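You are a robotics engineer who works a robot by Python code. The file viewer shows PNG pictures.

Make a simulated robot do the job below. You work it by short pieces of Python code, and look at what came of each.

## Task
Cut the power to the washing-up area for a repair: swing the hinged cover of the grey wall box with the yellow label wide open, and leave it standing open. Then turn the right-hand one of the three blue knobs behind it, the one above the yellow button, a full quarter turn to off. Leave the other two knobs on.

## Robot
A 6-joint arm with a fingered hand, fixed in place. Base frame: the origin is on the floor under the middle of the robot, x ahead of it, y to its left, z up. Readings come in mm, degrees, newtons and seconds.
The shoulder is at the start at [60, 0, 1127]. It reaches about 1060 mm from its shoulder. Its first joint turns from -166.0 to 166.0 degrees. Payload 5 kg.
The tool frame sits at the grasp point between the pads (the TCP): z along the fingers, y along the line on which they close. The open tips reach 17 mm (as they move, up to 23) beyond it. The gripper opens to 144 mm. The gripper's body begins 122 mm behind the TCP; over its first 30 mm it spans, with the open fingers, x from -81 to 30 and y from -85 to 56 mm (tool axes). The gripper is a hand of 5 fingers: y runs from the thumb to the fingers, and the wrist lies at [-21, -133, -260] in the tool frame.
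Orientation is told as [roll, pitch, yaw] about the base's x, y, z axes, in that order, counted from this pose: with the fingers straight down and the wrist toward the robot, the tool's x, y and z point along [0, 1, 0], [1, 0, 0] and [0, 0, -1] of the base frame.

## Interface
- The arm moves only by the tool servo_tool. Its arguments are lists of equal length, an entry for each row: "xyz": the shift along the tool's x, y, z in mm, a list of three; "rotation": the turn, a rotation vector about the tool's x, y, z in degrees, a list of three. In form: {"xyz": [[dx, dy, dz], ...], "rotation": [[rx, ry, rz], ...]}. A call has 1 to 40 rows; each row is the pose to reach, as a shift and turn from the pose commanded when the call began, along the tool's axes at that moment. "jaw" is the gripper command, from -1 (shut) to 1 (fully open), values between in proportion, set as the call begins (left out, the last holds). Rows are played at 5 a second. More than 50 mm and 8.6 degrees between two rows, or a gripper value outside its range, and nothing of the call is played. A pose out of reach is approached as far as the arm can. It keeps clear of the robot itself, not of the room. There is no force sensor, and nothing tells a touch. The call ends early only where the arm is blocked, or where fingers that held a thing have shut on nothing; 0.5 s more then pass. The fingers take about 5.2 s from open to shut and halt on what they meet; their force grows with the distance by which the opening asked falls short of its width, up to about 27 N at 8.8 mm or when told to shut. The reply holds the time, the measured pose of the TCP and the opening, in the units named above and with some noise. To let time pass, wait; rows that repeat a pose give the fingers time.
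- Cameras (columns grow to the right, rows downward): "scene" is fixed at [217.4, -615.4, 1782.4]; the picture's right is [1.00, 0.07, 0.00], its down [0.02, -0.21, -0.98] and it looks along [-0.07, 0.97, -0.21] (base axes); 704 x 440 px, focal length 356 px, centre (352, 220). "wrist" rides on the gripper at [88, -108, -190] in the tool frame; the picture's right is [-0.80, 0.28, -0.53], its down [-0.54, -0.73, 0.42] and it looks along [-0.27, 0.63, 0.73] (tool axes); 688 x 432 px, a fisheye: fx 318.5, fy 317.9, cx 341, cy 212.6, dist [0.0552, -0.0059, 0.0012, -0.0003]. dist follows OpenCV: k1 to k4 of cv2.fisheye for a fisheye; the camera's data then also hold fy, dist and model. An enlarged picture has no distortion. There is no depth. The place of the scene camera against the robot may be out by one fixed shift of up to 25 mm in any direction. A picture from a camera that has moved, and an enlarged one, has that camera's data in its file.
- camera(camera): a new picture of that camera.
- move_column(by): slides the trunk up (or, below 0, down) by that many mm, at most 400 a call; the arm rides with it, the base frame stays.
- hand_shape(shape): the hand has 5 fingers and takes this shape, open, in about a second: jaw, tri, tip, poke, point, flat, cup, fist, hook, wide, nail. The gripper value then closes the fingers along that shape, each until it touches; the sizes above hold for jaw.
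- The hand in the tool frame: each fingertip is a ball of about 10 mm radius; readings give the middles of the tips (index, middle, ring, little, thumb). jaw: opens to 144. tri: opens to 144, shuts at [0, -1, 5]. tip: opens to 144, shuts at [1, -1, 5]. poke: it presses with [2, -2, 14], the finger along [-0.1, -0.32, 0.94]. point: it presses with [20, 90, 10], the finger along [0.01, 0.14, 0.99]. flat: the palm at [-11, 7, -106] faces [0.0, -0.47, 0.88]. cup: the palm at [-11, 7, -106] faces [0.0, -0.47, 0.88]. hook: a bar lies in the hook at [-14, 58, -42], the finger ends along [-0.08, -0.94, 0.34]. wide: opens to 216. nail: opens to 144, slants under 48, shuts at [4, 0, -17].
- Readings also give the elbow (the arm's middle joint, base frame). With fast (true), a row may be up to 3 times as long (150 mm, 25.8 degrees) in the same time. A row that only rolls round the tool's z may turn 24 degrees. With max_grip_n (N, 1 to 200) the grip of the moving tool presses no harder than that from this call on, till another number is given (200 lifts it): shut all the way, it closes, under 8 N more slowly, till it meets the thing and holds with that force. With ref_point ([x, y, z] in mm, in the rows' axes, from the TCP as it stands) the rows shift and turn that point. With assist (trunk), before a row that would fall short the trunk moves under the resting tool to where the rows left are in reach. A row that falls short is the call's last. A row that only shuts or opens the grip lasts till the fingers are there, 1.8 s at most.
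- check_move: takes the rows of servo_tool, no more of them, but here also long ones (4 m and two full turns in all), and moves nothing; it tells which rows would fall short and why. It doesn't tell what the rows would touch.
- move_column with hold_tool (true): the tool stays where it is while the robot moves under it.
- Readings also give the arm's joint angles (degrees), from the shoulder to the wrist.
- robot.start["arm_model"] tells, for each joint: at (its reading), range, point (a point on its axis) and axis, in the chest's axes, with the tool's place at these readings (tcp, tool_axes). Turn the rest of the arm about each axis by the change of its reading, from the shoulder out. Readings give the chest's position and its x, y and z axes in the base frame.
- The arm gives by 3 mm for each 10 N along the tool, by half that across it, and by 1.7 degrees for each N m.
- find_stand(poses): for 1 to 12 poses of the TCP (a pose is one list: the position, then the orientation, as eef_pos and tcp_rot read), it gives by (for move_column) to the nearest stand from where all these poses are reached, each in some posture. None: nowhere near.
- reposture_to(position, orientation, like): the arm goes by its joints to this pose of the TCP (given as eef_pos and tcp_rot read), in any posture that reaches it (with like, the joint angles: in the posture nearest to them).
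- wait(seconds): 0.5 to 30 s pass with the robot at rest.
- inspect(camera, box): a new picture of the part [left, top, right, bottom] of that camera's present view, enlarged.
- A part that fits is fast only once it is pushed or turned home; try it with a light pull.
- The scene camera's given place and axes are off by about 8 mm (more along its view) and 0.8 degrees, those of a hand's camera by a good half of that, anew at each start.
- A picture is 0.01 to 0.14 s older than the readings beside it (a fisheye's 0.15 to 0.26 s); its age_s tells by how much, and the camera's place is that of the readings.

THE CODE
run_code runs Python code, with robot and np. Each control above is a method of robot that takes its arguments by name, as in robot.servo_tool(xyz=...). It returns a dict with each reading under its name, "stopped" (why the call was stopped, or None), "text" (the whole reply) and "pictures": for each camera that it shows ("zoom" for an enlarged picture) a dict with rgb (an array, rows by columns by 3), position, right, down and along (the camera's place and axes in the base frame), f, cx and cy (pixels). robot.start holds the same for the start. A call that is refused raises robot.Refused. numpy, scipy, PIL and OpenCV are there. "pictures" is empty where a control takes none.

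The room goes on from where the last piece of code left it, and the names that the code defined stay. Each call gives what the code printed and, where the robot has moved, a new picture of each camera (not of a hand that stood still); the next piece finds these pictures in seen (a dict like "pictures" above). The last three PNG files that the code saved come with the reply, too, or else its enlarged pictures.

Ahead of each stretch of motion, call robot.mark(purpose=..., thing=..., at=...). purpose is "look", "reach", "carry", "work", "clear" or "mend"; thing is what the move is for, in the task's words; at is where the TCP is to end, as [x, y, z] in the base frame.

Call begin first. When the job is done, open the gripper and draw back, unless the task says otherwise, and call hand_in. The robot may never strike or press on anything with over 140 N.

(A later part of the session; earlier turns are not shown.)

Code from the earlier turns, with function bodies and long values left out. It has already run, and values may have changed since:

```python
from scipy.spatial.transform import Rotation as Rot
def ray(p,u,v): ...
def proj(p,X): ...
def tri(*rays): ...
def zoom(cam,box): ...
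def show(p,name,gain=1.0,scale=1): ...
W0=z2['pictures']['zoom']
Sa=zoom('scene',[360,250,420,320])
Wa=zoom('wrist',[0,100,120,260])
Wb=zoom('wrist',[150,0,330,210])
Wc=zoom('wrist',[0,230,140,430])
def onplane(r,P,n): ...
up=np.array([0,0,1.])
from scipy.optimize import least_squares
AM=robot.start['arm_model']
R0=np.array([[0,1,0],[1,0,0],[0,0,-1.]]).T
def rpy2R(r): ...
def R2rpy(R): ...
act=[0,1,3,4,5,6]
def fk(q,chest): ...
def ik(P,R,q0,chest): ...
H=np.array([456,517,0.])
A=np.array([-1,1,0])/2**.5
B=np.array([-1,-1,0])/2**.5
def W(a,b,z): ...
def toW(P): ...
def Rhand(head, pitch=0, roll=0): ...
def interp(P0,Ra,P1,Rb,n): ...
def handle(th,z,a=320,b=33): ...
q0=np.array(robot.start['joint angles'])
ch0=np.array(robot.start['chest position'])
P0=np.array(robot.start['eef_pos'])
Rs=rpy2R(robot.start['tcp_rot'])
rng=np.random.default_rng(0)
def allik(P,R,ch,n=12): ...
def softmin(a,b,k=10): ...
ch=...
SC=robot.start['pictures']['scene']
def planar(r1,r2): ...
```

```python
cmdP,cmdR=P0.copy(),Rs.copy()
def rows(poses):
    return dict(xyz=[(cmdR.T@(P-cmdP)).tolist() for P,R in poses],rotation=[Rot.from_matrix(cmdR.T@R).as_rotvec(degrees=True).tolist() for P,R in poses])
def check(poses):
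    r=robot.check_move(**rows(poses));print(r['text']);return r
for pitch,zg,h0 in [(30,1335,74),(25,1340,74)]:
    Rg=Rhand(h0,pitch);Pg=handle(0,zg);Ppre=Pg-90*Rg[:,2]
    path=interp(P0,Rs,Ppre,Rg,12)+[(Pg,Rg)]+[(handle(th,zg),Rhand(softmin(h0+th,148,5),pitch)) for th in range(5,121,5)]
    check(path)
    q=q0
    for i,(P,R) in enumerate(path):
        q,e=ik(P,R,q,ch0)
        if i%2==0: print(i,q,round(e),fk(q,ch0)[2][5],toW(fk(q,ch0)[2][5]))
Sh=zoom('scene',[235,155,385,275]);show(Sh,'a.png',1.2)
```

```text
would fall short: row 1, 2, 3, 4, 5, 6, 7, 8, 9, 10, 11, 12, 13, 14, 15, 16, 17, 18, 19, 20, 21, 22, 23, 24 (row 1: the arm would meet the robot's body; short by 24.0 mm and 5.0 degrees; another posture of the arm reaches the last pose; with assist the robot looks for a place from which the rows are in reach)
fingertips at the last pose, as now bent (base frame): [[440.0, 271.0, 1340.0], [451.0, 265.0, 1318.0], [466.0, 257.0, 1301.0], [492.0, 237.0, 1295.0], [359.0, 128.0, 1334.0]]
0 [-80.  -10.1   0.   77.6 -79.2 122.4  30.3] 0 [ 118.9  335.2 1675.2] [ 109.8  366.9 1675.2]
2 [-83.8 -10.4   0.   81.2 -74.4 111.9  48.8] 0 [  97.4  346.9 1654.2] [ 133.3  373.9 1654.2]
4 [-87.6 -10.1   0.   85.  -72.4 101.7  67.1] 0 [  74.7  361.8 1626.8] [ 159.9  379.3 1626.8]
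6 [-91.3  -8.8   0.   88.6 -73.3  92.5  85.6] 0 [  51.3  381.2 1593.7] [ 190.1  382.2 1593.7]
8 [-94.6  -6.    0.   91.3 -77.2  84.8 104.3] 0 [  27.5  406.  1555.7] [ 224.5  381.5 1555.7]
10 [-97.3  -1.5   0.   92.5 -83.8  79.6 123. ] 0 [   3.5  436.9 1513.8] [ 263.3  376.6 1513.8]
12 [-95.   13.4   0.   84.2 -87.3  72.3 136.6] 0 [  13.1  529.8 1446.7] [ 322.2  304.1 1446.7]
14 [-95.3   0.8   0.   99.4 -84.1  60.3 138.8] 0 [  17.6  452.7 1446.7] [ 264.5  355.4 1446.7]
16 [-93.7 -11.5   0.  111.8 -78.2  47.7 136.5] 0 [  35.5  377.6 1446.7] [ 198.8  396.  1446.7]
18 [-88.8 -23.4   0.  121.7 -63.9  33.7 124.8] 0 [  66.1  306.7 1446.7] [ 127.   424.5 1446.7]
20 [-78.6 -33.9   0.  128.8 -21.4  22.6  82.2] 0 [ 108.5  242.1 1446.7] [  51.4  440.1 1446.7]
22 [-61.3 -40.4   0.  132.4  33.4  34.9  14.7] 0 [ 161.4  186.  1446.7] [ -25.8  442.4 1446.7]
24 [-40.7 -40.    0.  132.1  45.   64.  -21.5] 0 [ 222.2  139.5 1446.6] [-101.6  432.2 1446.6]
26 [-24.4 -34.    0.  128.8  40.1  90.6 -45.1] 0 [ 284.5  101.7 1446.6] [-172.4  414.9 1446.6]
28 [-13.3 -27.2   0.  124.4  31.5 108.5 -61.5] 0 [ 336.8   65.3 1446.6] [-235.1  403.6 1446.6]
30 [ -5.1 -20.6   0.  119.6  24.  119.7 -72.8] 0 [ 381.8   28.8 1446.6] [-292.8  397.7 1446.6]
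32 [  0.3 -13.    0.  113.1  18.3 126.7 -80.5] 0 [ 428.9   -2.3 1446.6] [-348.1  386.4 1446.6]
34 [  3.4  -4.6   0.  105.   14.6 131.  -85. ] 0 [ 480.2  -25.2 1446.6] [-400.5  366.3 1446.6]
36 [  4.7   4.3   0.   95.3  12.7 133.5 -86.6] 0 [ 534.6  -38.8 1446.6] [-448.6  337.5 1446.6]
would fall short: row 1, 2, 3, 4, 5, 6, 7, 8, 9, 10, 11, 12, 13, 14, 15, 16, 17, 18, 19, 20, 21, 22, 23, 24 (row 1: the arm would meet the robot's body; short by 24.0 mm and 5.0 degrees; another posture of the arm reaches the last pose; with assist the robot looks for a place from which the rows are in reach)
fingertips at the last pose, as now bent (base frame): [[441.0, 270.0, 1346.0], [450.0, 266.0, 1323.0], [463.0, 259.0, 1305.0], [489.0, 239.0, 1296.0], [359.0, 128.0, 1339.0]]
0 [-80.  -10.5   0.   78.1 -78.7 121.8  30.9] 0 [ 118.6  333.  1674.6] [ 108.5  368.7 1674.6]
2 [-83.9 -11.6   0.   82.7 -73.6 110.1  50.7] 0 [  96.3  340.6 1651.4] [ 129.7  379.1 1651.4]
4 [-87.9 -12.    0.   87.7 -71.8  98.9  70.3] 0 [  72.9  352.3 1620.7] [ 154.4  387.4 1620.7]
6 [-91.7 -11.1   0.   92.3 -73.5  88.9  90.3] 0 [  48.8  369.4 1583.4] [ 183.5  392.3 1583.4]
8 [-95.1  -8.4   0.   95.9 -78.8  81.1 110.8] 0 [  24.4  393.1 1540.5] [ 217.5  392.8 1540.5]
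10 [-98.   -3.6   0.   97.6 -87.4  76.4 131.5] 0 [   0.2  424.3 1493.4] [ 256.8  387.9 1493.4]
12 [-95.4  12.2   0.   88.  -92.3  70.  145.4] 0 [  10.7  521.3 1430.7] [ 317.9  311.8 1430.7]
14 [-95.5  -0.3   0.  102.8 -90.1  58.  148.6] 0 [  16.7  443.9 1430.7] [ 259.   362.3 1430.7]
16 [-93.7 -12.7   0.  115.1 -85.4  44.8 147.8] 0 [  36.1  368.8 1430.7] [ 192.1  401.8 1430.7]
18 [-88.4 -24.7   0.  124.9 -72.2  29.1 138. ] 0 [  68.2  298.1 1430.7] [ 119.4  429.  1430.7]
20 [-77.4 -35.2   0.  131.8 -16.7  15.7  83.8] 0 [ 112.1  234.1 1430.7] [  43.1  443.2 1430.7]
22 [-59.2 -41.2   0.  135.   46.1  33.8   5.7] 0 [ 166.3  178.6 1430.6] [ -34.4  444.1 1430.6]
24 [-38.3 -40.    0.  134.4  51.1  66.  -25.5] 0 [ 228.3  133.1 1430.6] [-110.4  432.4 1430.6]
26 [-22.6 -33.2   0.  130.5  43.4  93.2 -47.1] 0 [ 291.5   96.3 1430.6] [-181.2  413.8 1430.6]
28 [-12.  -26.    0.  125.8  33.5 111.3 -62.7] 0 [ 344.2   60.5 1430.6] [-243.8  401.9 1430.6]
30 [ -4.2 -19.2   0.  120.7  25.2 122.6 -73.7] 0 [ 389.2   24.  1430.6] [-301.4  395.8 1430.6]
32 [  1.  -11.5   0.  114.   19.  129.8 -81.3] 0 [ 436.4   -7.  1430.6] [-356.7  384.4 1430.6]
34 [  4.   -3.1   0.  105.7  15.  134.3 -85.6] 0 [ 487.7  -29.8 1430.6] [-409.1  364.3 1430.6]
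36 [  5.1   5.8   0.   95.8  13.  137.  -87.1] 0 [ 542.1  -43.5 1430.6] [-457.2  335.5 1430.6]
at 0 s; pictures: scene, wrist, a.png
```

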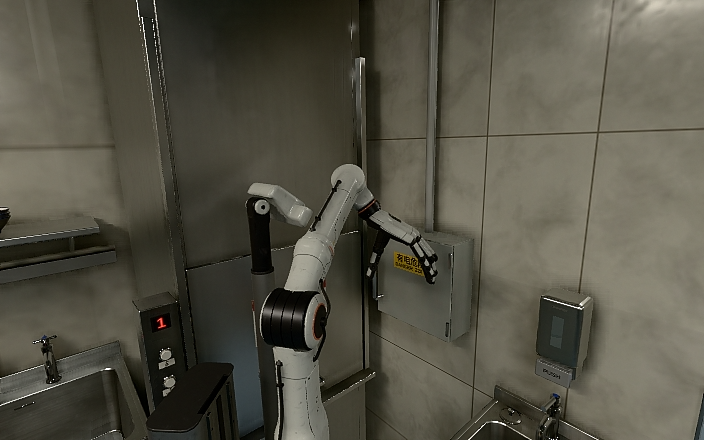

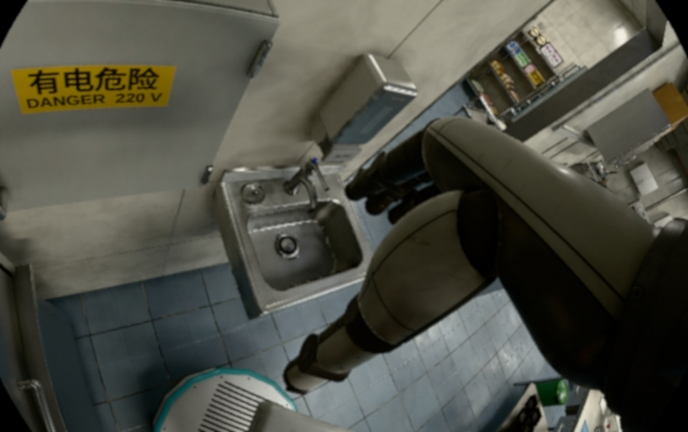

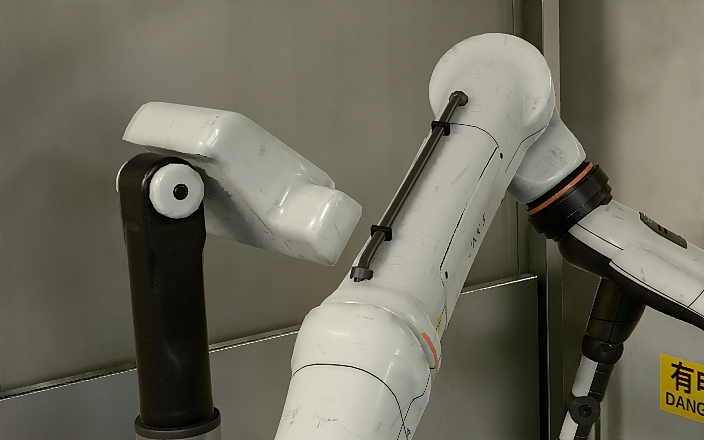

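```python
def sm(s): s=np.clip(s,0,1);return s*s*(3-2*s)
def solve_path(poses,q,ch):
    Q=[]
    for P,R in poses:
        q,e=ik(P,R,q,ch);Q.append(q)
        if e>1: print('ik err',e)
    return np.array(Q)
for pitch,zg,h0 in [(30,1335,74),(30,1290,74),(35,1250,74)]:
    Rg=Rhand(h0,pitch);Pg=handle(0,zg);Ppre=Pg-80*Rhand(h0)[:,2]
    qp,e=ik(Ppre,Rg,[-97,0,0,92,-84,79,130],ch0)
    path=[]
    for s in np.arange(1,13)/12:
        q=q0+(qp-q0)*s;q[0]=q0[0]+(qp[0]-q0[0])*sm((s-.45)/.55)
        path.append(fk(q,ch0)[:2])
    print(pitch,zg,qp,[toW(p[0]) for p in path[1::2]])
    path+=[(Pg,Rg)]+[(handle(th,zg),Rhand(softmin(h0+th,148,5),pitch)) for th in range(5,121,5)]
    check(path)
    Q=solve_path(path,q0,ch0);print(Q.min(0),Q.max(0))
```

```text
30 1335 [-98.6   1.4   0.   98.8 -89.7  75.2 139.6] [array([  12.4,  204.1, 1408.7]), array([  10.9,  155. , 1396.4]), array([  20.2,  110.4, 1385. ]), array([  97.2,   87.3, 1372.4]), array([ 208.5,   95. , 1356.3]), array([ 281.2,  103. , 1335. ])]
every row is in reach
fingertips at the last pose, as now bent (base frame): [[440.0, 271.0, 1340.0], [451.0, 265.0, 1318.0], [466.0, 257.0, 1301.0], [492.0, 237.0, 1295.0], [359.0, 128.0, 1334.0]]
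[-98.6 -41.1   0.   78.3 -89.7  22.6 -86.6] [  4.7  13.4   0.  132.7  45.  133.5 139.6]
30 1290 [-98.6   2.3   0.  104.  -91.8  72.6 147.1] [array([  10.7,  201.5, 1403.2]), array([   8.1,  150.3, 1385.3]), array([  17.3,  104.6, 1367.5]), array([  95.8,   81.6, 1347.3]), array([ 208.7,   91.1, 1322.1]), array([ 281.2,  103. , 1290. ])]
every row is in reach
fingertips at the last pose, as now bent (base frame): [[440.0, 270.0, 1295.0], [451.0, 265.0, 1273.0], [466.0, 257.0, 1256.0], [492.0, 237.0, 1250.0], [359.0, 128.0, 1289.0]]
[-98.6 -41.2   0.   78.7 -91.8  15.6 -88.8] [  4.7  14.1   0.  139.   50.2 128.5 147.5]
35 1250 [-98.1   4.5   0.  104.3 -88.5  72.1 144.6] [array([  13.6,  201. , 1398.7]), array([  13.5,  149.7, 1374.9]), array([  24.3,  104. , 1350.2]), array([ 101.8,   81.6, 1322.4]), array([ 211.6,   91.3, 1289.5]), array([ 281.2,  103. , 1250. ])]
every row is in reach
fingertips at the last pose, as now bent (base frame): [[440.0, 271.0, 1255.0], [452.0, 264.0, 1234.0], [468.0, 256.0, 1218.0], [495.0, 235.0, 1215.0], [359.0, 128.0, 1249.0]]
[-98.1 -40.4   0.   78.7 -88.5  16.9 -89.9] [  4.1  16.2   0.  141.4  48.4 123.1 144.6]
at 0 s; pictures: scene, wrist
```

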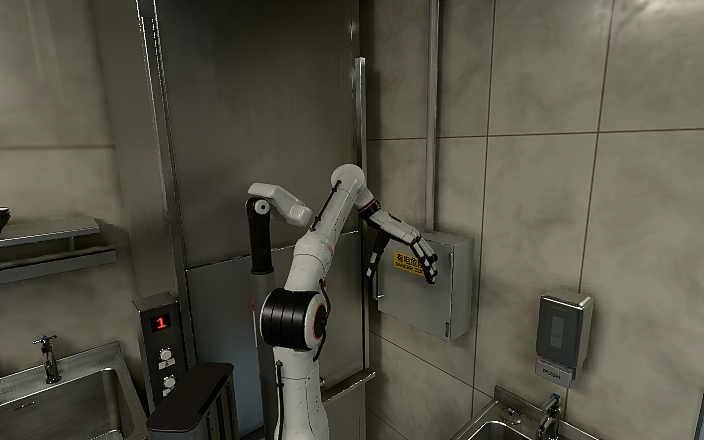

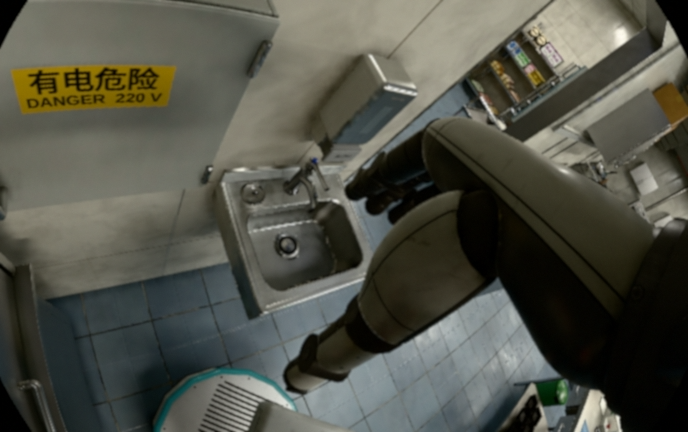

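```python
def resample(poses,P_,R_,dmax=40,amax=7.5):
    ps=[(P_,R_)]+list(poses);c=[0]
    for (a,Ra),(b,Rb) in zip(ps[:-1],ps[1:]):
        c.append(c[-1]+max(np.linalg.norm(b-a)/dmax,np.degrees(Rot.from_matrix(Ra.T@Rb).magnitude())/amax,1e-9))
    c=np.array(c);n=int(np.ceil(c[-1]));out=[]
    for t in np.arange(1,n+1)/n*c[-1]:
        i=min(np.searchsorted(c,t,side='right')-1,len(ps)-2);s=(t-c[i])/(c[i+1]-c[i])
        (a,Ra),(b,Rb)=ps[i],ps[i+1]
        out.append((a+(b-a)*s,Ra@Rot.from_rotvec(Rot.from_matrix(Ra.T@Rb).as_rotvec()*s).as_matrix()))
    return out
pitch,zg,h0=30,1325,73
Rg=Rhand(h0,pitch);Pg=handle(0,zg);Ppre=Pg-80*Rhand(h0)[:,2]
qp,e=ik(Ppre,Rg,[-97,0,0,92,-84,79,130],ch0)
wt=np.array([-21,-133,-260.]);sh=np.array([60,0,0.])
w0=P0+Rs@wt-sh;w1=Ppre+Rg@wt-sh
dense=[]
for s in np.arange(1,61)/60:
    sr=1-(1-s)**1.3
    R=Rhand(90+(h0-90)*sr,90+(pitch-90)*sr)
    a0,a1=np.arctan2(w0[1],w0[0]),np.arctan2(w1[1],w1[0])
    an=a0+(a1-a0)*np.clip((s-.25)/.75,0,1)**1.6
    r=np.hypot(*w0[:2])+(np.hypot(*w1[:2])-np.hypot(*w0[:2]))*s**1.5
    w=np.array([r*np.cos(an),r*np.sin(an),w0[2]+(w1[2]-w0[2])*(1-(1-s)**1.4)])+sh
    dense.append((w-R@wt,R))
app=resample(dense,P0,Rs,38,7)
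for P,R in app: print(toW(P),toW(P+R@wt),toW(P+R@np.array([9,82,5])))
check(app);
print(solve_path(app,q0,ch0))
```

```text
[  38.   232.6 1398.5] [ 100.8  360.1 1654.5] [ -15.3  169.6 1394.6]
[  55.9  208.4 1377.6] [ 103.9  355.3 1626.3] [   0.9  146.8 1374.7]
[  73.3  182.3 1360.1] [ 108.3  348.9 1598.3] [  16.4  122.3 1358.3]
[  93.8  157.6 1345.9] [ 118.1  343.8 1570.6] [  35.1   99.3 1345.4]
[ 117.6  135.1 1335.1] [ 133.5  340.4 1543.2] [  57.1   78.8 1335.7]
[ 144.5  115.6 1327.5] [ 154.4  339.1 1516.4] [  82.2   61.4 1329.2]
[ 175.4  100.5 1322.9] [ 181.6  340.7 1490.3] [ 111.2   48.6 1325.8]
[ 210.8   92.2 1321.4] [ 215.9  346.9 1465.8] [ 144.8   42.6 1325.4]
[ 247.4   93.4 1322.5] [ 253.1  358.4 1447. ] [ 180.    45.8 1327.3]
[ 282.4  103.6 1325. ] [ 289.2  374.2 1436.8] [ 214.2   57.3 1330.3]
every row is in reach
fingertips at the last pose, as now bent (base frame): [[263.0, 626.0, 1330.0], [260.0, 615.0, 1308.0], [257.0, 598.0, 1291.0], [244.0, 567.0, 1285.0], [104.0, 668.0, 1323.0]]
[[-78.2 -11.6   0.   82.2 -74.2 116.3  35.6]
 [-78.2 -12.6   0.   87.4 -68.2 105.7  48.8]
 [-78.2 -12.9   0.   91.7 -64.2  95.5  61.1]
 [-79.  -12.5   0.   95.4 -62.5  86.7  73.3]
 [-80.7 -11.5   0.   98.3 -63.2  79.2  86.1]
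 [-83.1  -9.8   0.  100.5 -66.4  73.4  99.4]
 [-86.3  -7.4   0.  101.9 -71.9  69.9 113.2]
 [-90.3  -4.3   0.  102.2 -79.1  69.4 126.4]
 [-94.7  -0.9   0.  101.2 -86.   72.  136.2]
 [-99.1   2.2   0.   99.2 -90.6  76.3 141.2]]
at 0 s; pictures: scene, wrist
```

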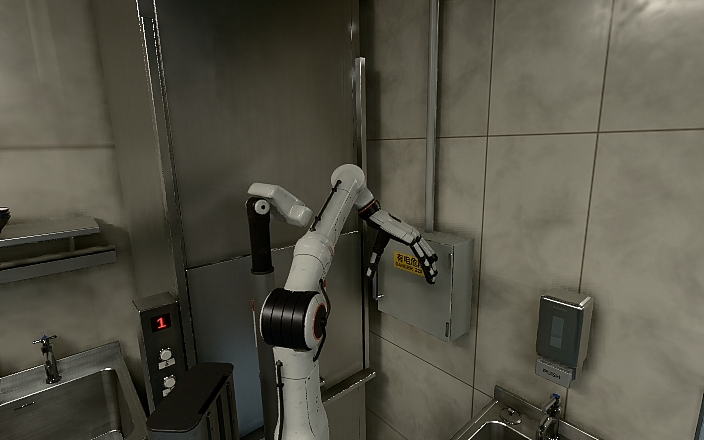

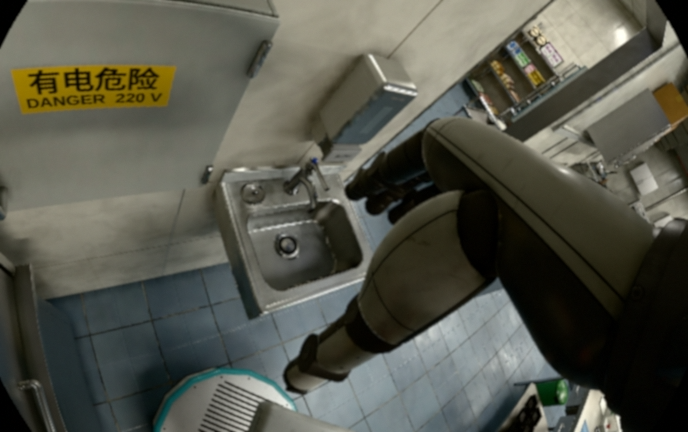

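```python
last=robot.start
def go(poses,**kw):
    global cmdP,cmdR,last
    r=robot.servo_tool(**rows(poses),**kw);last=r
    cmdP,cmdR=poses[-1][0].copy(),poses[-1][1].copy()
    print(r['text'])
    print('err',np.array(r['eef_pos'])-cmdP,Rot.from_matrix(rpy2R(r['tcp_rot'])@cmdR.T).as_rotvec(degrees=True),'stopped',r['stopped'])
    return r
robot.mark(purpose='reach',thing='handle of the hinged cover of the grey wall box',at=Pg.tolist())
r=go(app[:6],jaw=-0.42)
if not r['stopped'] and np.linalg.norm(np.array(r['eef_pos'])-cmdP)<6:
    W1=robot.camera(camera='wrist')['pictures']['wrist'];show(W1,'a.png',1.3,2)
    r=go(app[6:])
    W2=robot.camera(camera='wrist')['pictures']['wrist'];show(W2,'b.png',1.3,2)
```

```text
t: 1.7
eef_pos: [270.3, 534.4, 1328.6]
tcp_rot: [38.6, 0.0, -11.1]
opening: 47.3
shape: jaw
fingertips: [[8.2, 31.9, 5.6], [-16.3, 32.6, 6.5], [-39.5, 32.8, 0.1], [-60.4, 42.3, -18.5], [0.7, -34.6, 4.3]]
joint angles: [-83.2, -10.2, 0.0, 100.4, -66.5, 74.2, 98.7]
elbow: [56.8, -25.6, 1481.0]
joints allow a turn about the tool's z of: [150.0, -60.0]
trunk travel left (down, up): [-536.0, 54.0]
chest position: [-0.5, 1.7, 1126.6]
chest axes: [[1.0, -0.0001, 0.0002], [0.0001, 1.0, -0.0014], [-0.0002, 0.0014, 1.0]]
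err [-1.7 -3.   1.1] [-0.3  0.1 -0.1] stopped None
t: 3.8
eef_pos: [184.7, 643.3, 1325.8]
tcp_rot: [59.7, -0.2, -16.9]
opening: 43.2
shape: jaw
fingertips: [[7.9, 31.3, 5.1], [-15.6, 30.7, 5.3], [-39.4, 31.9, -0.4], [-59.9, 34.9, -17.4], [-0.2, -32.5, 3.6]]
joint angles: [-99.0, 1.7, 0.0, 99.3, -90.5, 76.3, 140.4]
elbow: [49.8, 48.8, 1479.0]
joints allow a turn about the tool's z of: [110.0, -80.0]
trunk travel left (down, up): [-536.0, 54.0]
chest position: [-0.8, 3.1, 1125.7]
chest axes: [[1.0, 0.0001, 0.0004], [-0.0001, 1.0, -0.0017], [-0.0004, 0.0017, 1.0]]
err [ 1.7 -0.1  0.8] [-0.3 -0.1  0.1] stopped None
at 4 s; pictures: scene, wrist, a.png, b.png
```

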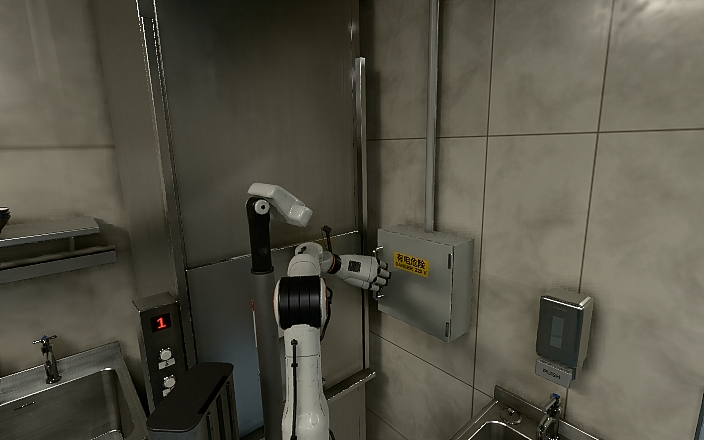

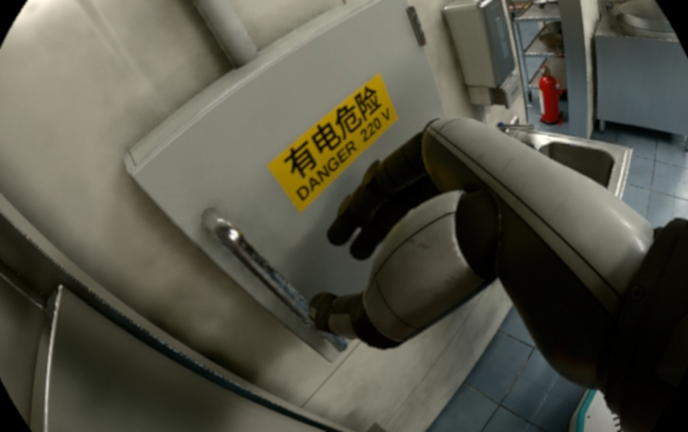

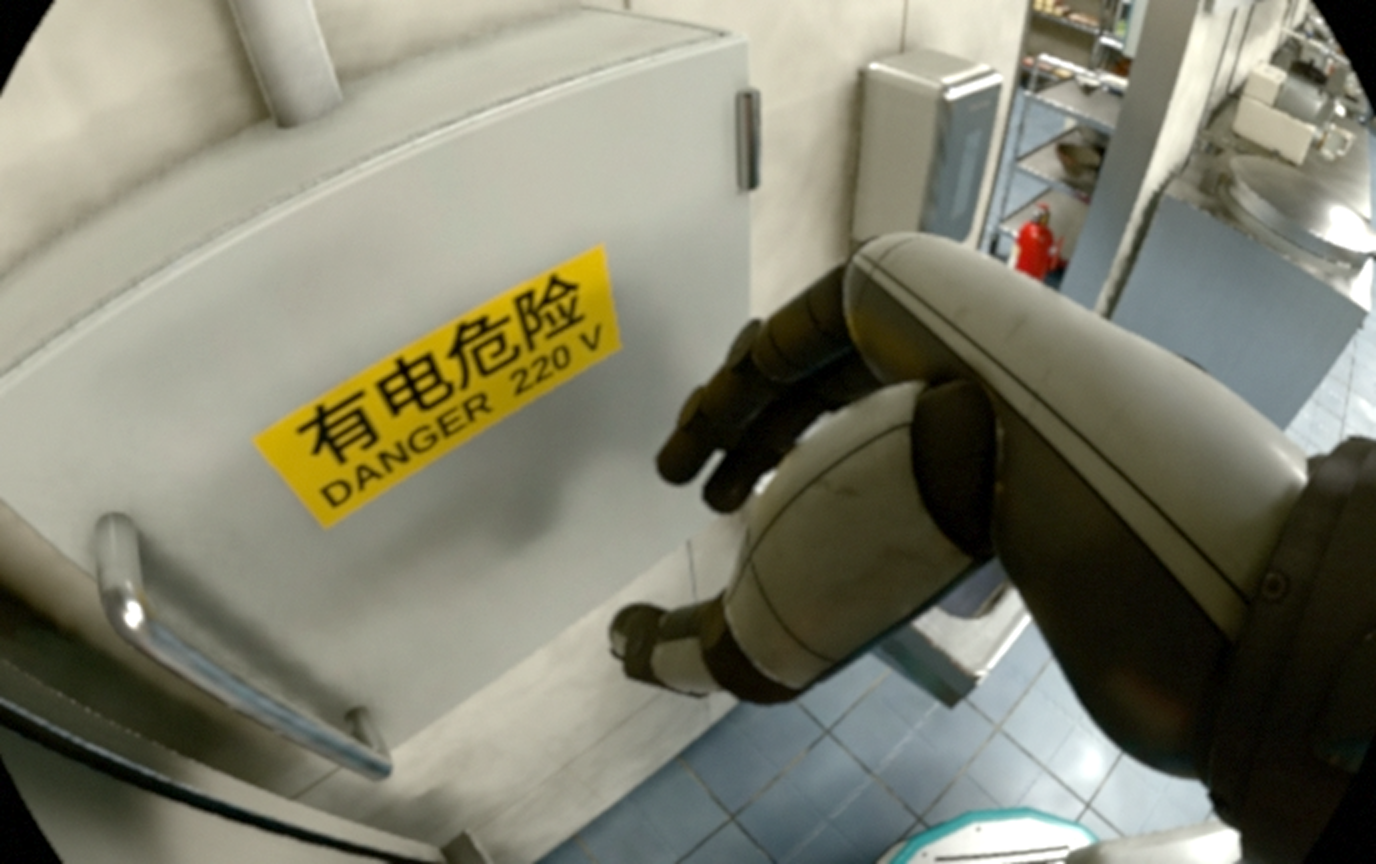

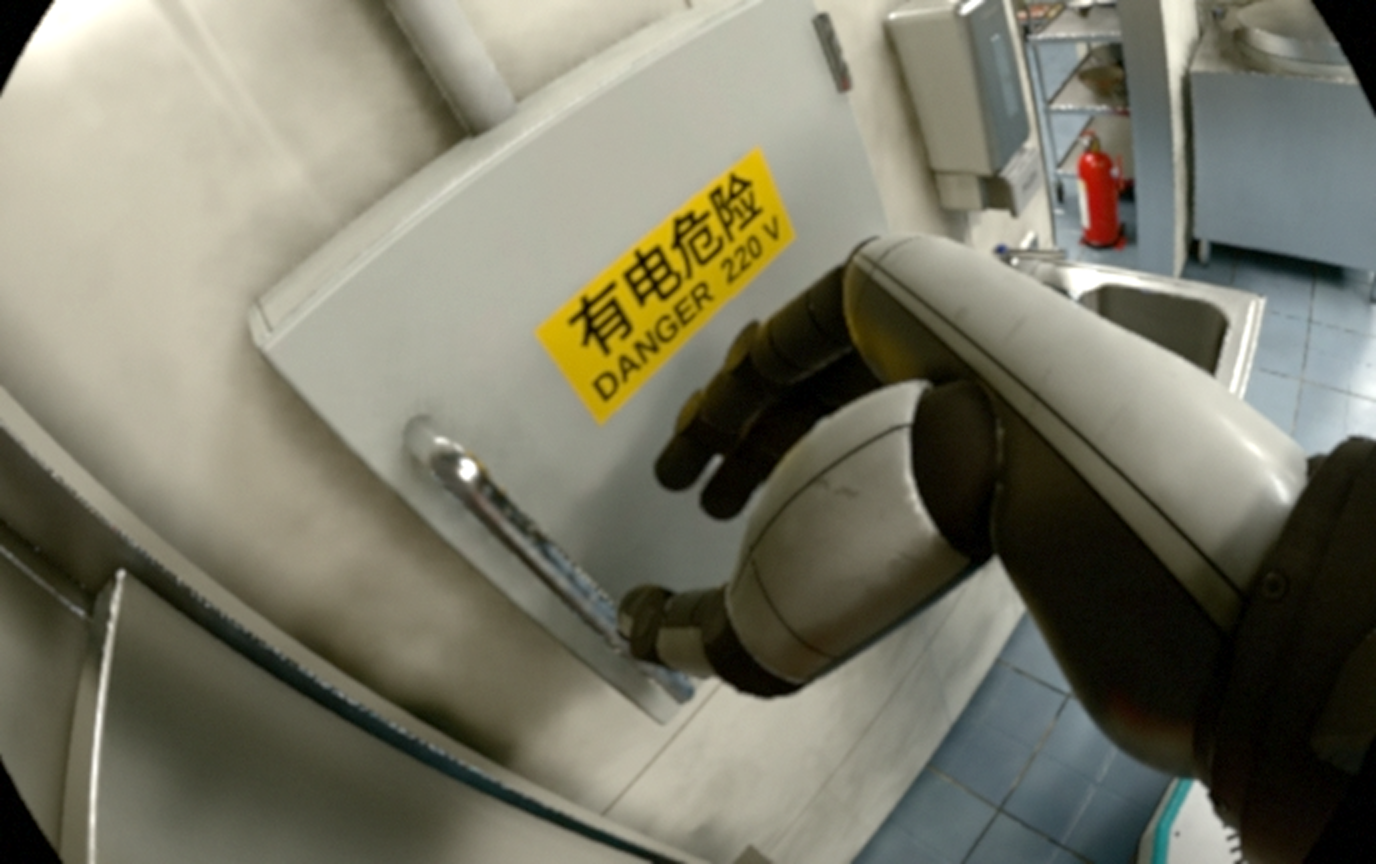

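```python
S2=zoom('scene',[345,220,485,345]);show(S2,'a.png',1.4,2)
W2z=zoom('wrist',[190,180,380,370]);show(W2z,'b.png',1.6)
```

```text
at 4 s; pictures: a.png, b.png
```

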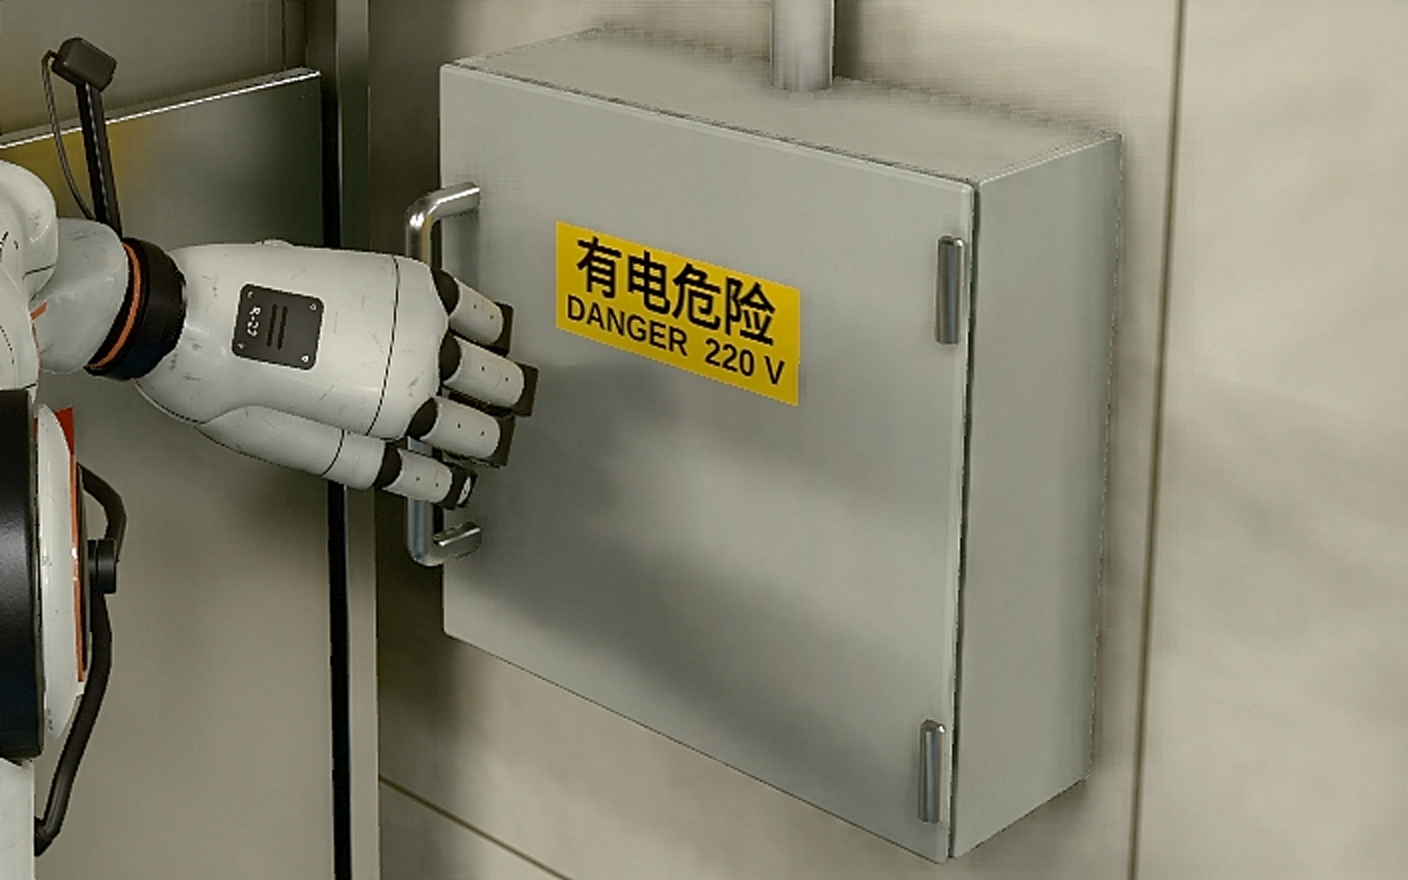

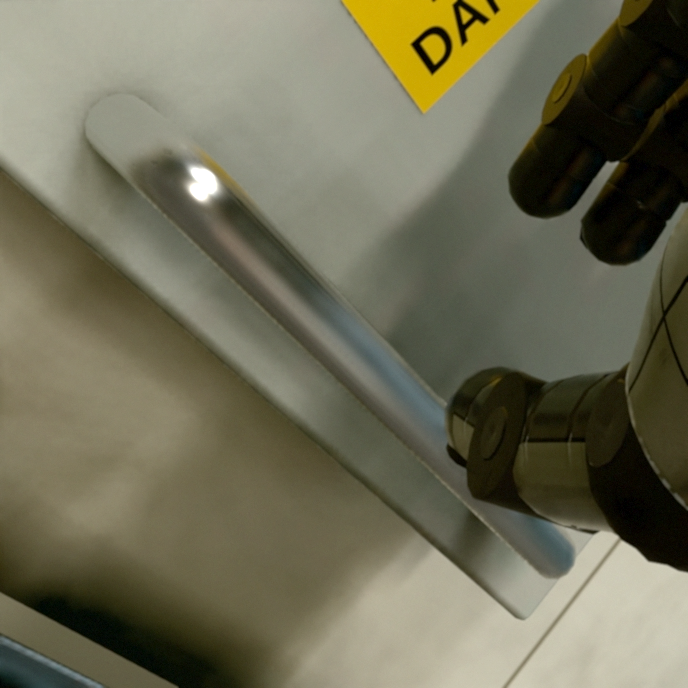

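```python
h=lambda u,v:(u/2,v/2)
obs=[('lTL',W0,(126,378),1),('lTL',W1,h(252,439),1),('lTL',W2,h(535,331),1),('lTL',S2,h(556,221),1),
('lBL',Wa,(179,128),1),('lBL',W1,h(326,529),1),('lBL',W2z,(423,114),1),('lBL',S2,h(556,327),1),
('lTR',Wb,(193,269),1),('lTR',W1,h(604,243),1),('lTR',W2,h(759,146),1),('lTR',S2,h(800,289),1),
('lBR',Wb,(179,394),1),('lBR',W1,h(622,347),1),('lBR',W2,h(796,238),1),('lBR',S2,h(797,406),1),
('hT',Wb,(447,275),2),('hT',W1,h(749,141),2),('hT',W2,h(832,53),2),('hT',S2,h(950,290),1),
('hB',Wb,(316,595),2),('hB',S2,h(932,771),1),
('pT',W1,h(117,530),3),('pT',W2z,(122,128),2),('pT',S2,h(470,196),2),
('pB',Wa,(90,395),3),('pB',W1,h(358,718),3),('pB',S2,h(472,536),2),
('dBL',W2z,(523,620),1),('dBL',S2,h(443,632),1),('dTL',W2,h(262,350),3),('dTL',S2,h(441,66),1),
('dTR',S2,h(968,187),2),('dTR',Wb,(500,156),2),('dTR',W1,h(747,41),2),('dBR',S2,h(940,863),2)]
# bar silhouette points
bar=[(W2z,(200,249)),(W2z,(420,457)),(W2z,(520,555)),(W2z,(275,228)),(W2z,(425,384)),(S2,h(406,235)),(S2,h(430,240)),(S2,h(409,530)),(S2,h(433,520))]
barc=[(W1,h(180,660)),(W1,h(260,711)),(W1,h(340,747)),(Wa,(20,448)),(W0,(10,497))]
Pm=np.array(last['eef_pos']);Rm=rpy2R(last['tcp_rot'])
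tips=[(W2z,(545,182),Pm+Rm@np.array([8.2,31.0,5.4])),(W2z,(615,230),Pm+Rm@np.array([-16,30.9,5.8]))]
def corr(p,e):
    C=np.array([p['right'],p['down'],p['along']]).T
    C2=C@Rot.from_rotvec(np.radians(e[3:])).as_matrix()
    q=dict(p);q['position']=np.array(p['position'])+C@e[:3];q['right'],q['down'],q['along']=C2.T
    return q
names='hx hy yaw db la0 la1 lz0 lz1 hz0 hz1 pa pz0 pz1 da0 da1 dz0 dz1 pb pr'.split()
x0=np.r_[456,517,135,-6,80,257,1310,1371,1155,1400,320,1167,1385,-3,335,1101,1451,33,8,np.zeros(12)]
def res(x):
    m=dict(zip(names,x));ew=x[19:25];es=x[25:31]
    y=np.radians(m['yaw']);a=np.array([np.cos(y),np.sin(y),0]);b=np.array([-np.sin(y),np.cos(y),0])
    w=lambda A_,B_,Z:np.array([m['hx'],m['hy'],Z])+A_*a+B_*b
    d=m['db']
    pt=dict(lTL=w(m['la1'],d,m['lz1']),lBL=w(m['la1'],d,m['lz0']),lTR=w(m['la0'],d,m['lz1']),lBR=w(m['la0'],d,m['lz0']),hT=w(0,0,m['hz1']),hB=w(0,0,m['hz0']),pT=w(m['pa'],d,m['pz1']),pB=w(m['pa'],d,m['pz0']),dBL=w(m['da1'],d,m['dz0']),dTL=w(m['da1'],d,m['dz1']),dTR=w(m['da0'],d,m['dz1']),dBR=w(m['da0'],d,m['dz0']))
    c=lambda p:corr(p,es if p is S2 else ew)
    sg=lambda p:0.0007 if p is S2 else 0.002
    out=[]
    def pr(p,uv,X,s):
        o,dd=ray(c(p),*uv);v=X-o;out.extend((v/np.linalg.norm(v)-dd)/sg(p)/s)
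    for n,p,uv,s in obs: pr(p,uv,pt[n],s)
    for p,uv,X in tips: pr(p,uv,X,2.5)
    X=w(m['pa'],m['pb'],0)
    for L,rad in ((bar,m['pr']),(barc,0)):
        for p,uv in L:
            o,dd=ray(c(p),*uv);n=np.cross(dd,up);n/=np.linalg.norm(n);dist=np.linalg.norm((X-o)[:2])/np.linalg.norm(dd[:2])
            v=(X-o)@n
            out.append(((abs(v)-rad) if rad else v)/dist/sg(p)/1.5)
    out.extend(ew/[3,3,4,.4,.4,.4]);out.extend(es/[12,12,14,.7,.7,.7])
    return np.array(out)
sol=least_squares(res,x0,loss='soft_l1')
sd=np.sqrt(np.diag(np.linalg.inv(sol.jac.T@sol.jac)))
for n,v,s in zip(names,sol.x,sd): print(n,round(v,1),round(s,1))
np.set_printoptions(precision=2)
EW=sol.x[19:25];ES=sol.x[25:];print(EW,sd[19:25],ES,np.sqrt(np.mean(sol.fun**2)),np.abs(sol.fun).max())
np.set_printoptions(precision=1)
print('side wall',toW(tri(ray(corr(W2,EW),*h(121,572)),ray(corr(S2,ES),*h(319,73)))[0]))
```

```text
hx 438.7 2.8
hy 509.4 1.2
yaw 135.0 0.3
db -2.1 1.2
la0 85.0 0.9
la1 246.3 1.5
lz0 1327.5 2.0
lz1 1387.4 1.8
hz0 1167.4 3.1
hz1 1407.9 1.9
pa 311.2 1.7
pz0 1186.7 3.3
pz1 1386.9 2.0
da0 -3.9 1.3
da1 334.7 1.9
dz0 1120.5 3.2
dz1 1456.8 1.7
pb 39.6 1.9
pr 7.3 0.4
[ 1.88  7.61 -2.04  0.3  -0.05  0.22] [1.13 1.41 1.98 0.22 0.17 0.19] [ 3.22  5.48  5.4   0.66 -0.64  1.02] 0.7543700725332233 3.0795899685200587
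side wall [ 441.6   17.2 1436.6]
at 4 s; pictures: none, as the robot has not moved
```

```python
obsA,barcA,tipsA=list(obs),list(barc),list(tips)
def rep(tag):
    s=least_squares(res,x0,loss='soft_l1');m=dict(zip(names,s.x));y=np.radians(m['yaw'])
    hp=np.array([m['hx'],m['hy']])+m['pa']*np.array([np.cos(y),np.sin(y)])+m['pb']*np.array([-np.sin(y),np.cos(y)])
    print(tag,'hinge',s.x[:3],'handle',hp,'pa,pb,db',s.x[[10,17,3]],'z',s.x[15:17],'EW',s.x[19:25],'ES',s.x[25:],round(s.cost,1));return s
rep('all')
for p,uv,X in tipsA: print(uv,proj(p,X),proj(corr(p,EW),X))
print('thumb',proj(W2z,Pm+Rm@np.array([0,-32.5,3.8])),proj(corr(W2z,EW),Pm+Rm@np.array([0,-32.5,3.8])))
tips=[];rep('no tips')
obs=[o for o in obsA if o[1] is not W1];barc=[o for o in barcA if o[0] is not W1];rep('no tips no W1')
tips=tipsA;rep('no W1')
obs,barc=obsA,barcA
for t in robot.start['fingertips']: print(proj(Sa,P0+Rs@np.array(t)),proj(corr(Sa,ES),P0+Rs@np.array(t)))
for i in range(3):
    r=robot.camera(camera='wrist');p=r['pictures']['wrist'];print(p['position'],r.get('eef_pos'),W2['position'])
```

```text
all hinge [438.7 509.4 135. ] handle [190.5 701.3] pa,pb,db [311.2  39.6  -2.1] z [1120.5 1456.8] EW [ 1.9  7.6 -2.   0.3 -0.1  0.2] ES [ 3.2  5.5  5.4  0.7 -0.6  1. ] 28.4
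(545, 182) [544.9 207.8] [538.7 182.4]
(615, 230) [619.  257.3] [612.6 232. ]
thumb [493. 460.] [486.8 427.3]
no tips hinge [448.3 506.9 135.3] handle [199.2 698.1] pa,pb,db [311.5  39.5  -2.3] z [1116.3 1454.3] EW [ 5.5  1.8  5.3  0.1  0.1 -0. ] ES [ 9.9  4.3 -1.5  0.5 -0.6  1. ] 24.8
no tips no W1 hinge [442.5 509.  135. ] handle [195.8 700.2] pa,pb,db [309.7  39.2  -1.2] z [1119.9 1457.5] EW [ 1.7  1.1  0.3 -0.2  0.2  0. ] ES [ 0.6  0.4  4.9  0.5 -0.3  1.1] 7.7
no W1 hinge [436.2 510.  135. ] handle [189.2 701.8] pa,pb,db [310.3  39.2  -1.2] z [1121.1 1458.7] EW [-0.1  5.4 -5.2 -0.1  0.2  0.1] ES [-3.3  0.8  5.5  0.5 -0.4  1.1] 9.5
[549.1 142.4] [576.8 151.4]
[555.8 164.9] [584.  173.7]
[566.9 170.5] [595.2 178.9]
[568.2 131. ] [595.5 138.7]
[185.9 134.3] [210.  149.1]
[  44.3  559.3 1497.4] None [  44.3  559.3 1497.4]
[  44.3  559.3 1497.4] None [  44.3  559.3 1497.4]
[  44.3  559.3 1497.4] None [  44.3  559.3 1497.4]
at 4 s; pictures: none, as the robot has not moved
```

```python
ft=np.array(robot.start['fingertips'])
def to_S2(p,uv):
    o,d=ray(p,*uv);return tuple(proj(S2,o+1000*d))
tips=tipsA+[(W2z,(489,422),Pm+Rm@np.array([0,-32.5,3.8])),(S2,to_S2(Sa,(223,166)),P0+Rs@ft[4]),(S2,to_S2(Sa,(611,193)),P0+Rs@ft[2])]
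W1pos=np.array(W1['position']).copy()
def res2(x):
    W1['position']=W1pos+x[31:34]
    return np.r_[res(x[:31]),x[31:34]/5]
s=least_squares(res2,np.r_[x0,0,0,0],loss='soft_l1');m=dict(zip(names,s.x));y=np.radians(m['yaw'])
hp=np.array([m['hx'],m['hy']])+m['pa']*np.array([np.cos(y),np.sin(y)])+m['pb']*np.array([-np.sin(y),np.cos(y)])
print({k:round(float(v),1) for k,v in m.items()},hp,s.x[19:],s.cost)
EW=s.x[19:25];ES=s.x[25:31]
for p,uv,X in tips: print(np.array(uv),proj(corr(p,ES if p is S2 else EW),X))
```

```text
{'hx': 432.1, 'hy': 510.4, 'yaw': 135.2, 'db': -1.8, 'la0': 84.0, 'la1': 243.4, 'lz0': 1331.7, 'lz1': 1391.3, 'hz0': 1171.3, 'hz1': 1411.5, 'pa': 308.2, 'pz0': 1190.6, 'pz1': 1390.7, 'da0': -3.3, 'da1': 331.7, 'dz0': 1124.2, 'dz1': 1460.2, 'pb': 39.2, 'pr': 7.2} [185.8 699.7] [-0.2  4.7 -7.5 -0.2  0.2 -0.1 -3.7 -6.4 12.3  0.3 -0.5  1.2 -0.2 -0.5 -2.8] 18.701723909965523
[545 182] [543.  182.9]
[615 230] [614.8 231.7]
[489 422] [492.5 422.5]
[191.7 198.5] [191.5 196.4]
[409.  213.6] [409.  213.4]
at 4 s; pictures: none, as the robot has not moved
```

```python
H=np.array([433.5,510.2,0.])
def handle(th,z,a=309,b=39.3):
    c,s_=np.cos(np.radians(th)),np.sin(np.radians(th))
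    return W(a*c-b*s_,a*s_+b*c,z)
Pg=handle(0,zg);print(Pg)
fw=Rhand(h0)[:,2]
P3=Pg-30*fw
c=check([(P3,Rg),(Pg+6*fw,Rg)]+[(handle(th,zg)+6*Rhand(softmin(h0+th,148,5))[:,2],Rhand(softmin(h0+th,148,5),pitch)) for th in range(5,121,5)])
if c['text'].startswith('every'):
    robot.mark(purpose='reach',thing='handle of the hinged cover of the grey wall box',at=(Pg+6*fw).tolist())
    r=go(interp(cmdP,cmdR,P3,Rg,2))
    W3=robot.camera(camera='wrist')['pictures']['wrist'];show(W3,'a.png',1.3,2)
    W3z=zoom('wrist',[210,180,400,370]);show(W3z,'b.png',1.6)
    for z_ in (1390,1325,1250): print(proj(corr(W3z,EW),handle(0,z_)))
```

```text
[ 187.2  700.9 1325. ]
every row is in reach
fingertips at the last pose, as now bent (base frame): [[396.0, 233.0, 1329.0], [405.0, 227.0, 1308.0], [420.0, 219.0, 1291.0], [443.0, 208.0, 1282.0], [366.0, 177.0, 1323.0]]
t: 4.6
eef_pos: [180.3, 670.0, 1325.3]
tcp_rot: [59.8, -0.1, -17.0]
opening: 43.2
shape: jaw
fingertips: [[7.9, 31.3, 5.1], [-15.6, 30.7, 5.3], [-39.4, 31.9, -0.4], [-59.9, 34.9, -17.4], [-0.2, -32.5, 3.6]]
joint angles: [-99.0, 6.2, 0.0, 94.3, -90.4, 76.7, 140.1]
elbow: [48.7, 76.6, 1474.2]
joints allow a turn about the tool's z of: [110.0, -80.0]
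trunk travel left (down, up): [-536.0, 54.0]
chest position: [-0.8, 3.3, 1125.7]
chest axes: [[1.0, 0.0, 0.0005], [0.0, 1.0, -0.0018], [-0.0005, 0.0018, 1.0]]
err [ 1.9 -2.2  0.3] [-0.2 -0.  -0. ] stopped None
[208.4 127.2]
[361.2 305.7]
[487.6 453.4]
at 5 s; pictures: scene, wrist, a.png, b.png
```

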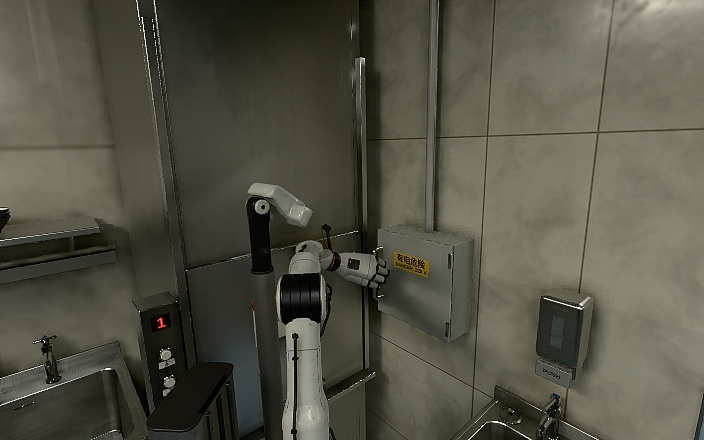

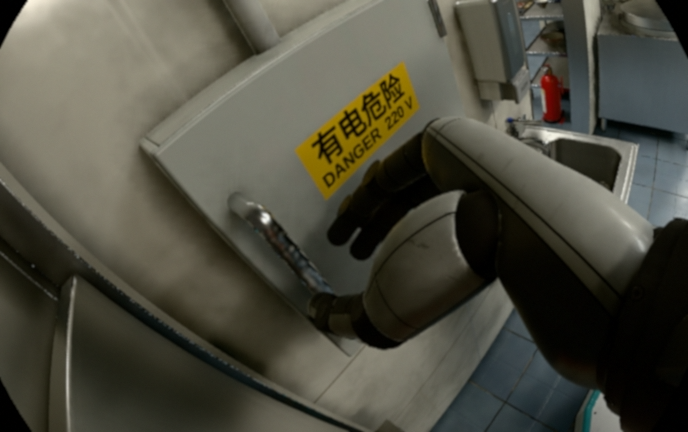

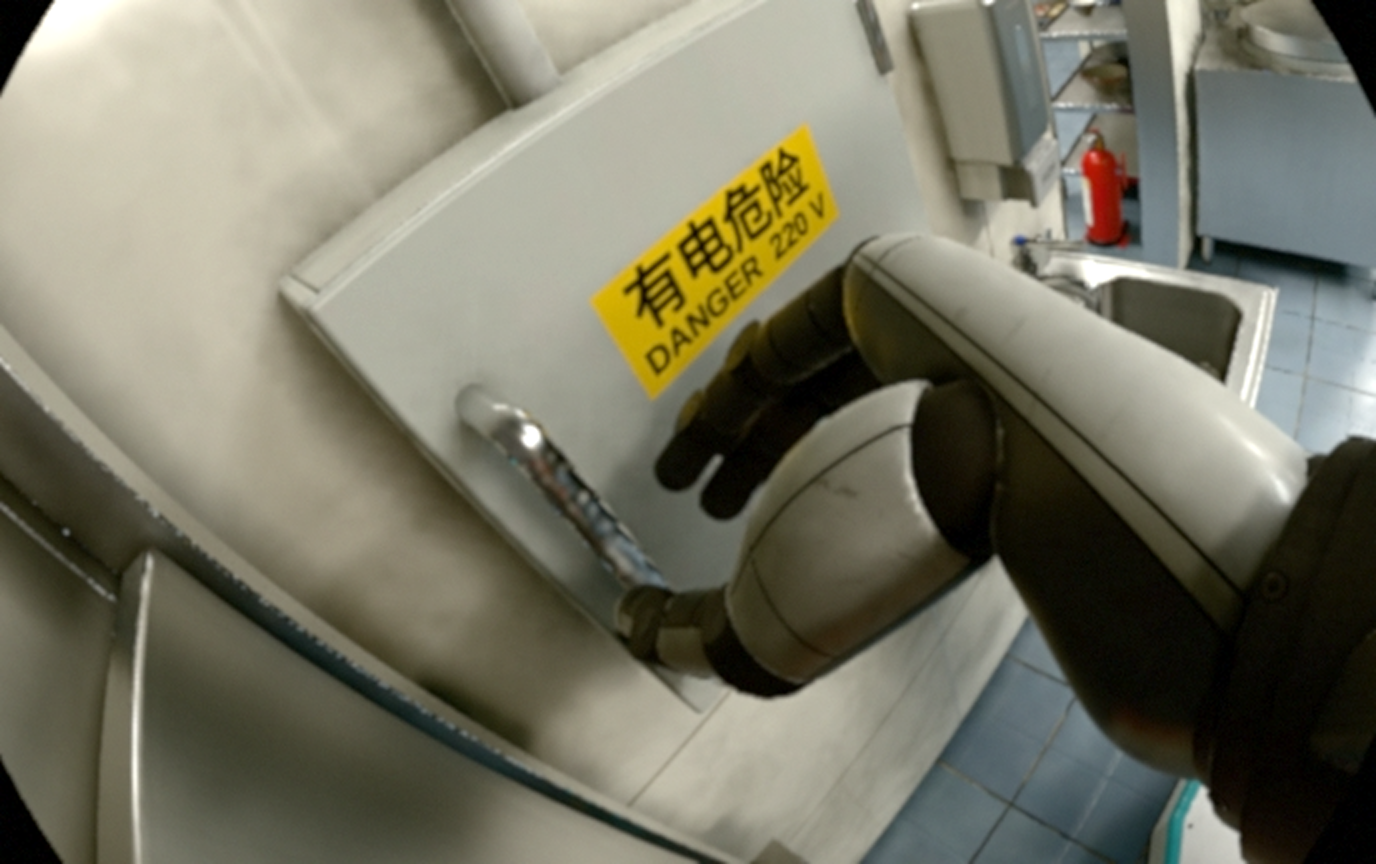

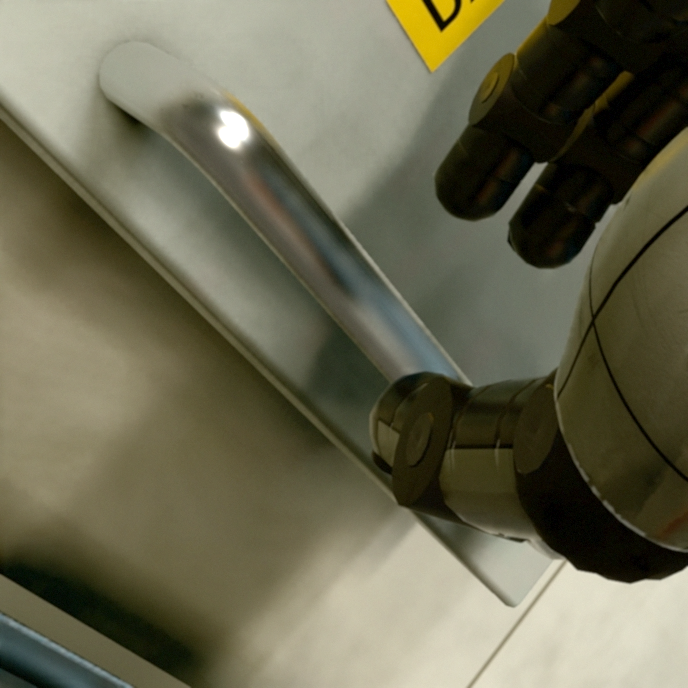

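```python
cmdP=cmdP+np.array([1.3,-1.3,0.5])
Pgr=Pg+6*fw
r=go(interp(cmdP,cmdR,Pgr,Rg,2))
r=go([(Pgr,Rg)],jaw=-1,max_grip_n=22)
W4z=zoom('wrist',[230,160,420,350]);show(W4z,'a.png',1.9)
S4=zoom('scene',[335,225,435,325]);show(S4,'b.png',1.4)
```

```text
t: 5.4
eef_pos: [188.5, 706.9, 1324.3]
tcp_rot: [59.9, 0.0, -17.0]
opening: 43.2
shape: jaw
fingertips: [[7.9, 31.3, 5.1], [-15.6, 30.7, 5.3], [-39.4, 31.9, -0.4], [-59.9, 34.9, -17.4], [-0.2, -32.5, 3.6]]
joint angles: [-97.4, 11.8, 0.0, 87.4, -89.3, 75.4, 138.4]
elbow: [46.6, 111.0, 1466.9]
joints allow a turn about the tool's z of: [110.0, -80.0]
trunk travel left (down, up): [-536.0, 54.0]
chest position: [-0.8, 3.5, 1125.7]
chest axes: [[1.0, 0.0, 0.0004], [0.0, 1.0, -0.002], [-0.0004, 0.002, 1.0]]
err [-0.5  0.3 -0.7] [-0.1  0.  -0. ] stopped None
t: 7.9
eef_pos: [188.0, 707.3, 1324.0]
tcp_rot: [59.7, -0.4, -16.9]
opening: 9.9
shape: jaw
fingertips: [[7.9, 7.4, 4.9], [-16.2, 15.8, 5.1], [-39.3, 9.2, 0.0], [-60.7, 11.1, -17.7], [0.8, -14.1, 2.6]]
joint angles: [-97.5, 11.8, 0.0, 87.5, -89.5, 75.4, 138.3]
elbow: [47.2, 109.2, 1462.8]
joints allow a turn about the tool's z of: [110.0, -80.0]
trunk travel left (down, up): [-536.0, 54.0]
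chest position: [-0.2, 3.3, 1126.4]
chest axes: [[1.0, 0.0001, 0.0004], [-0.0001, 1.0, -0.0022], [-0.0004, 0.0022, 1.0]]
err [-1.   0.7 -1. ] [-0.4 -0.3  0.1] stopped None
at 8 s; pictures: scene, wrist, a.png, b.png
```

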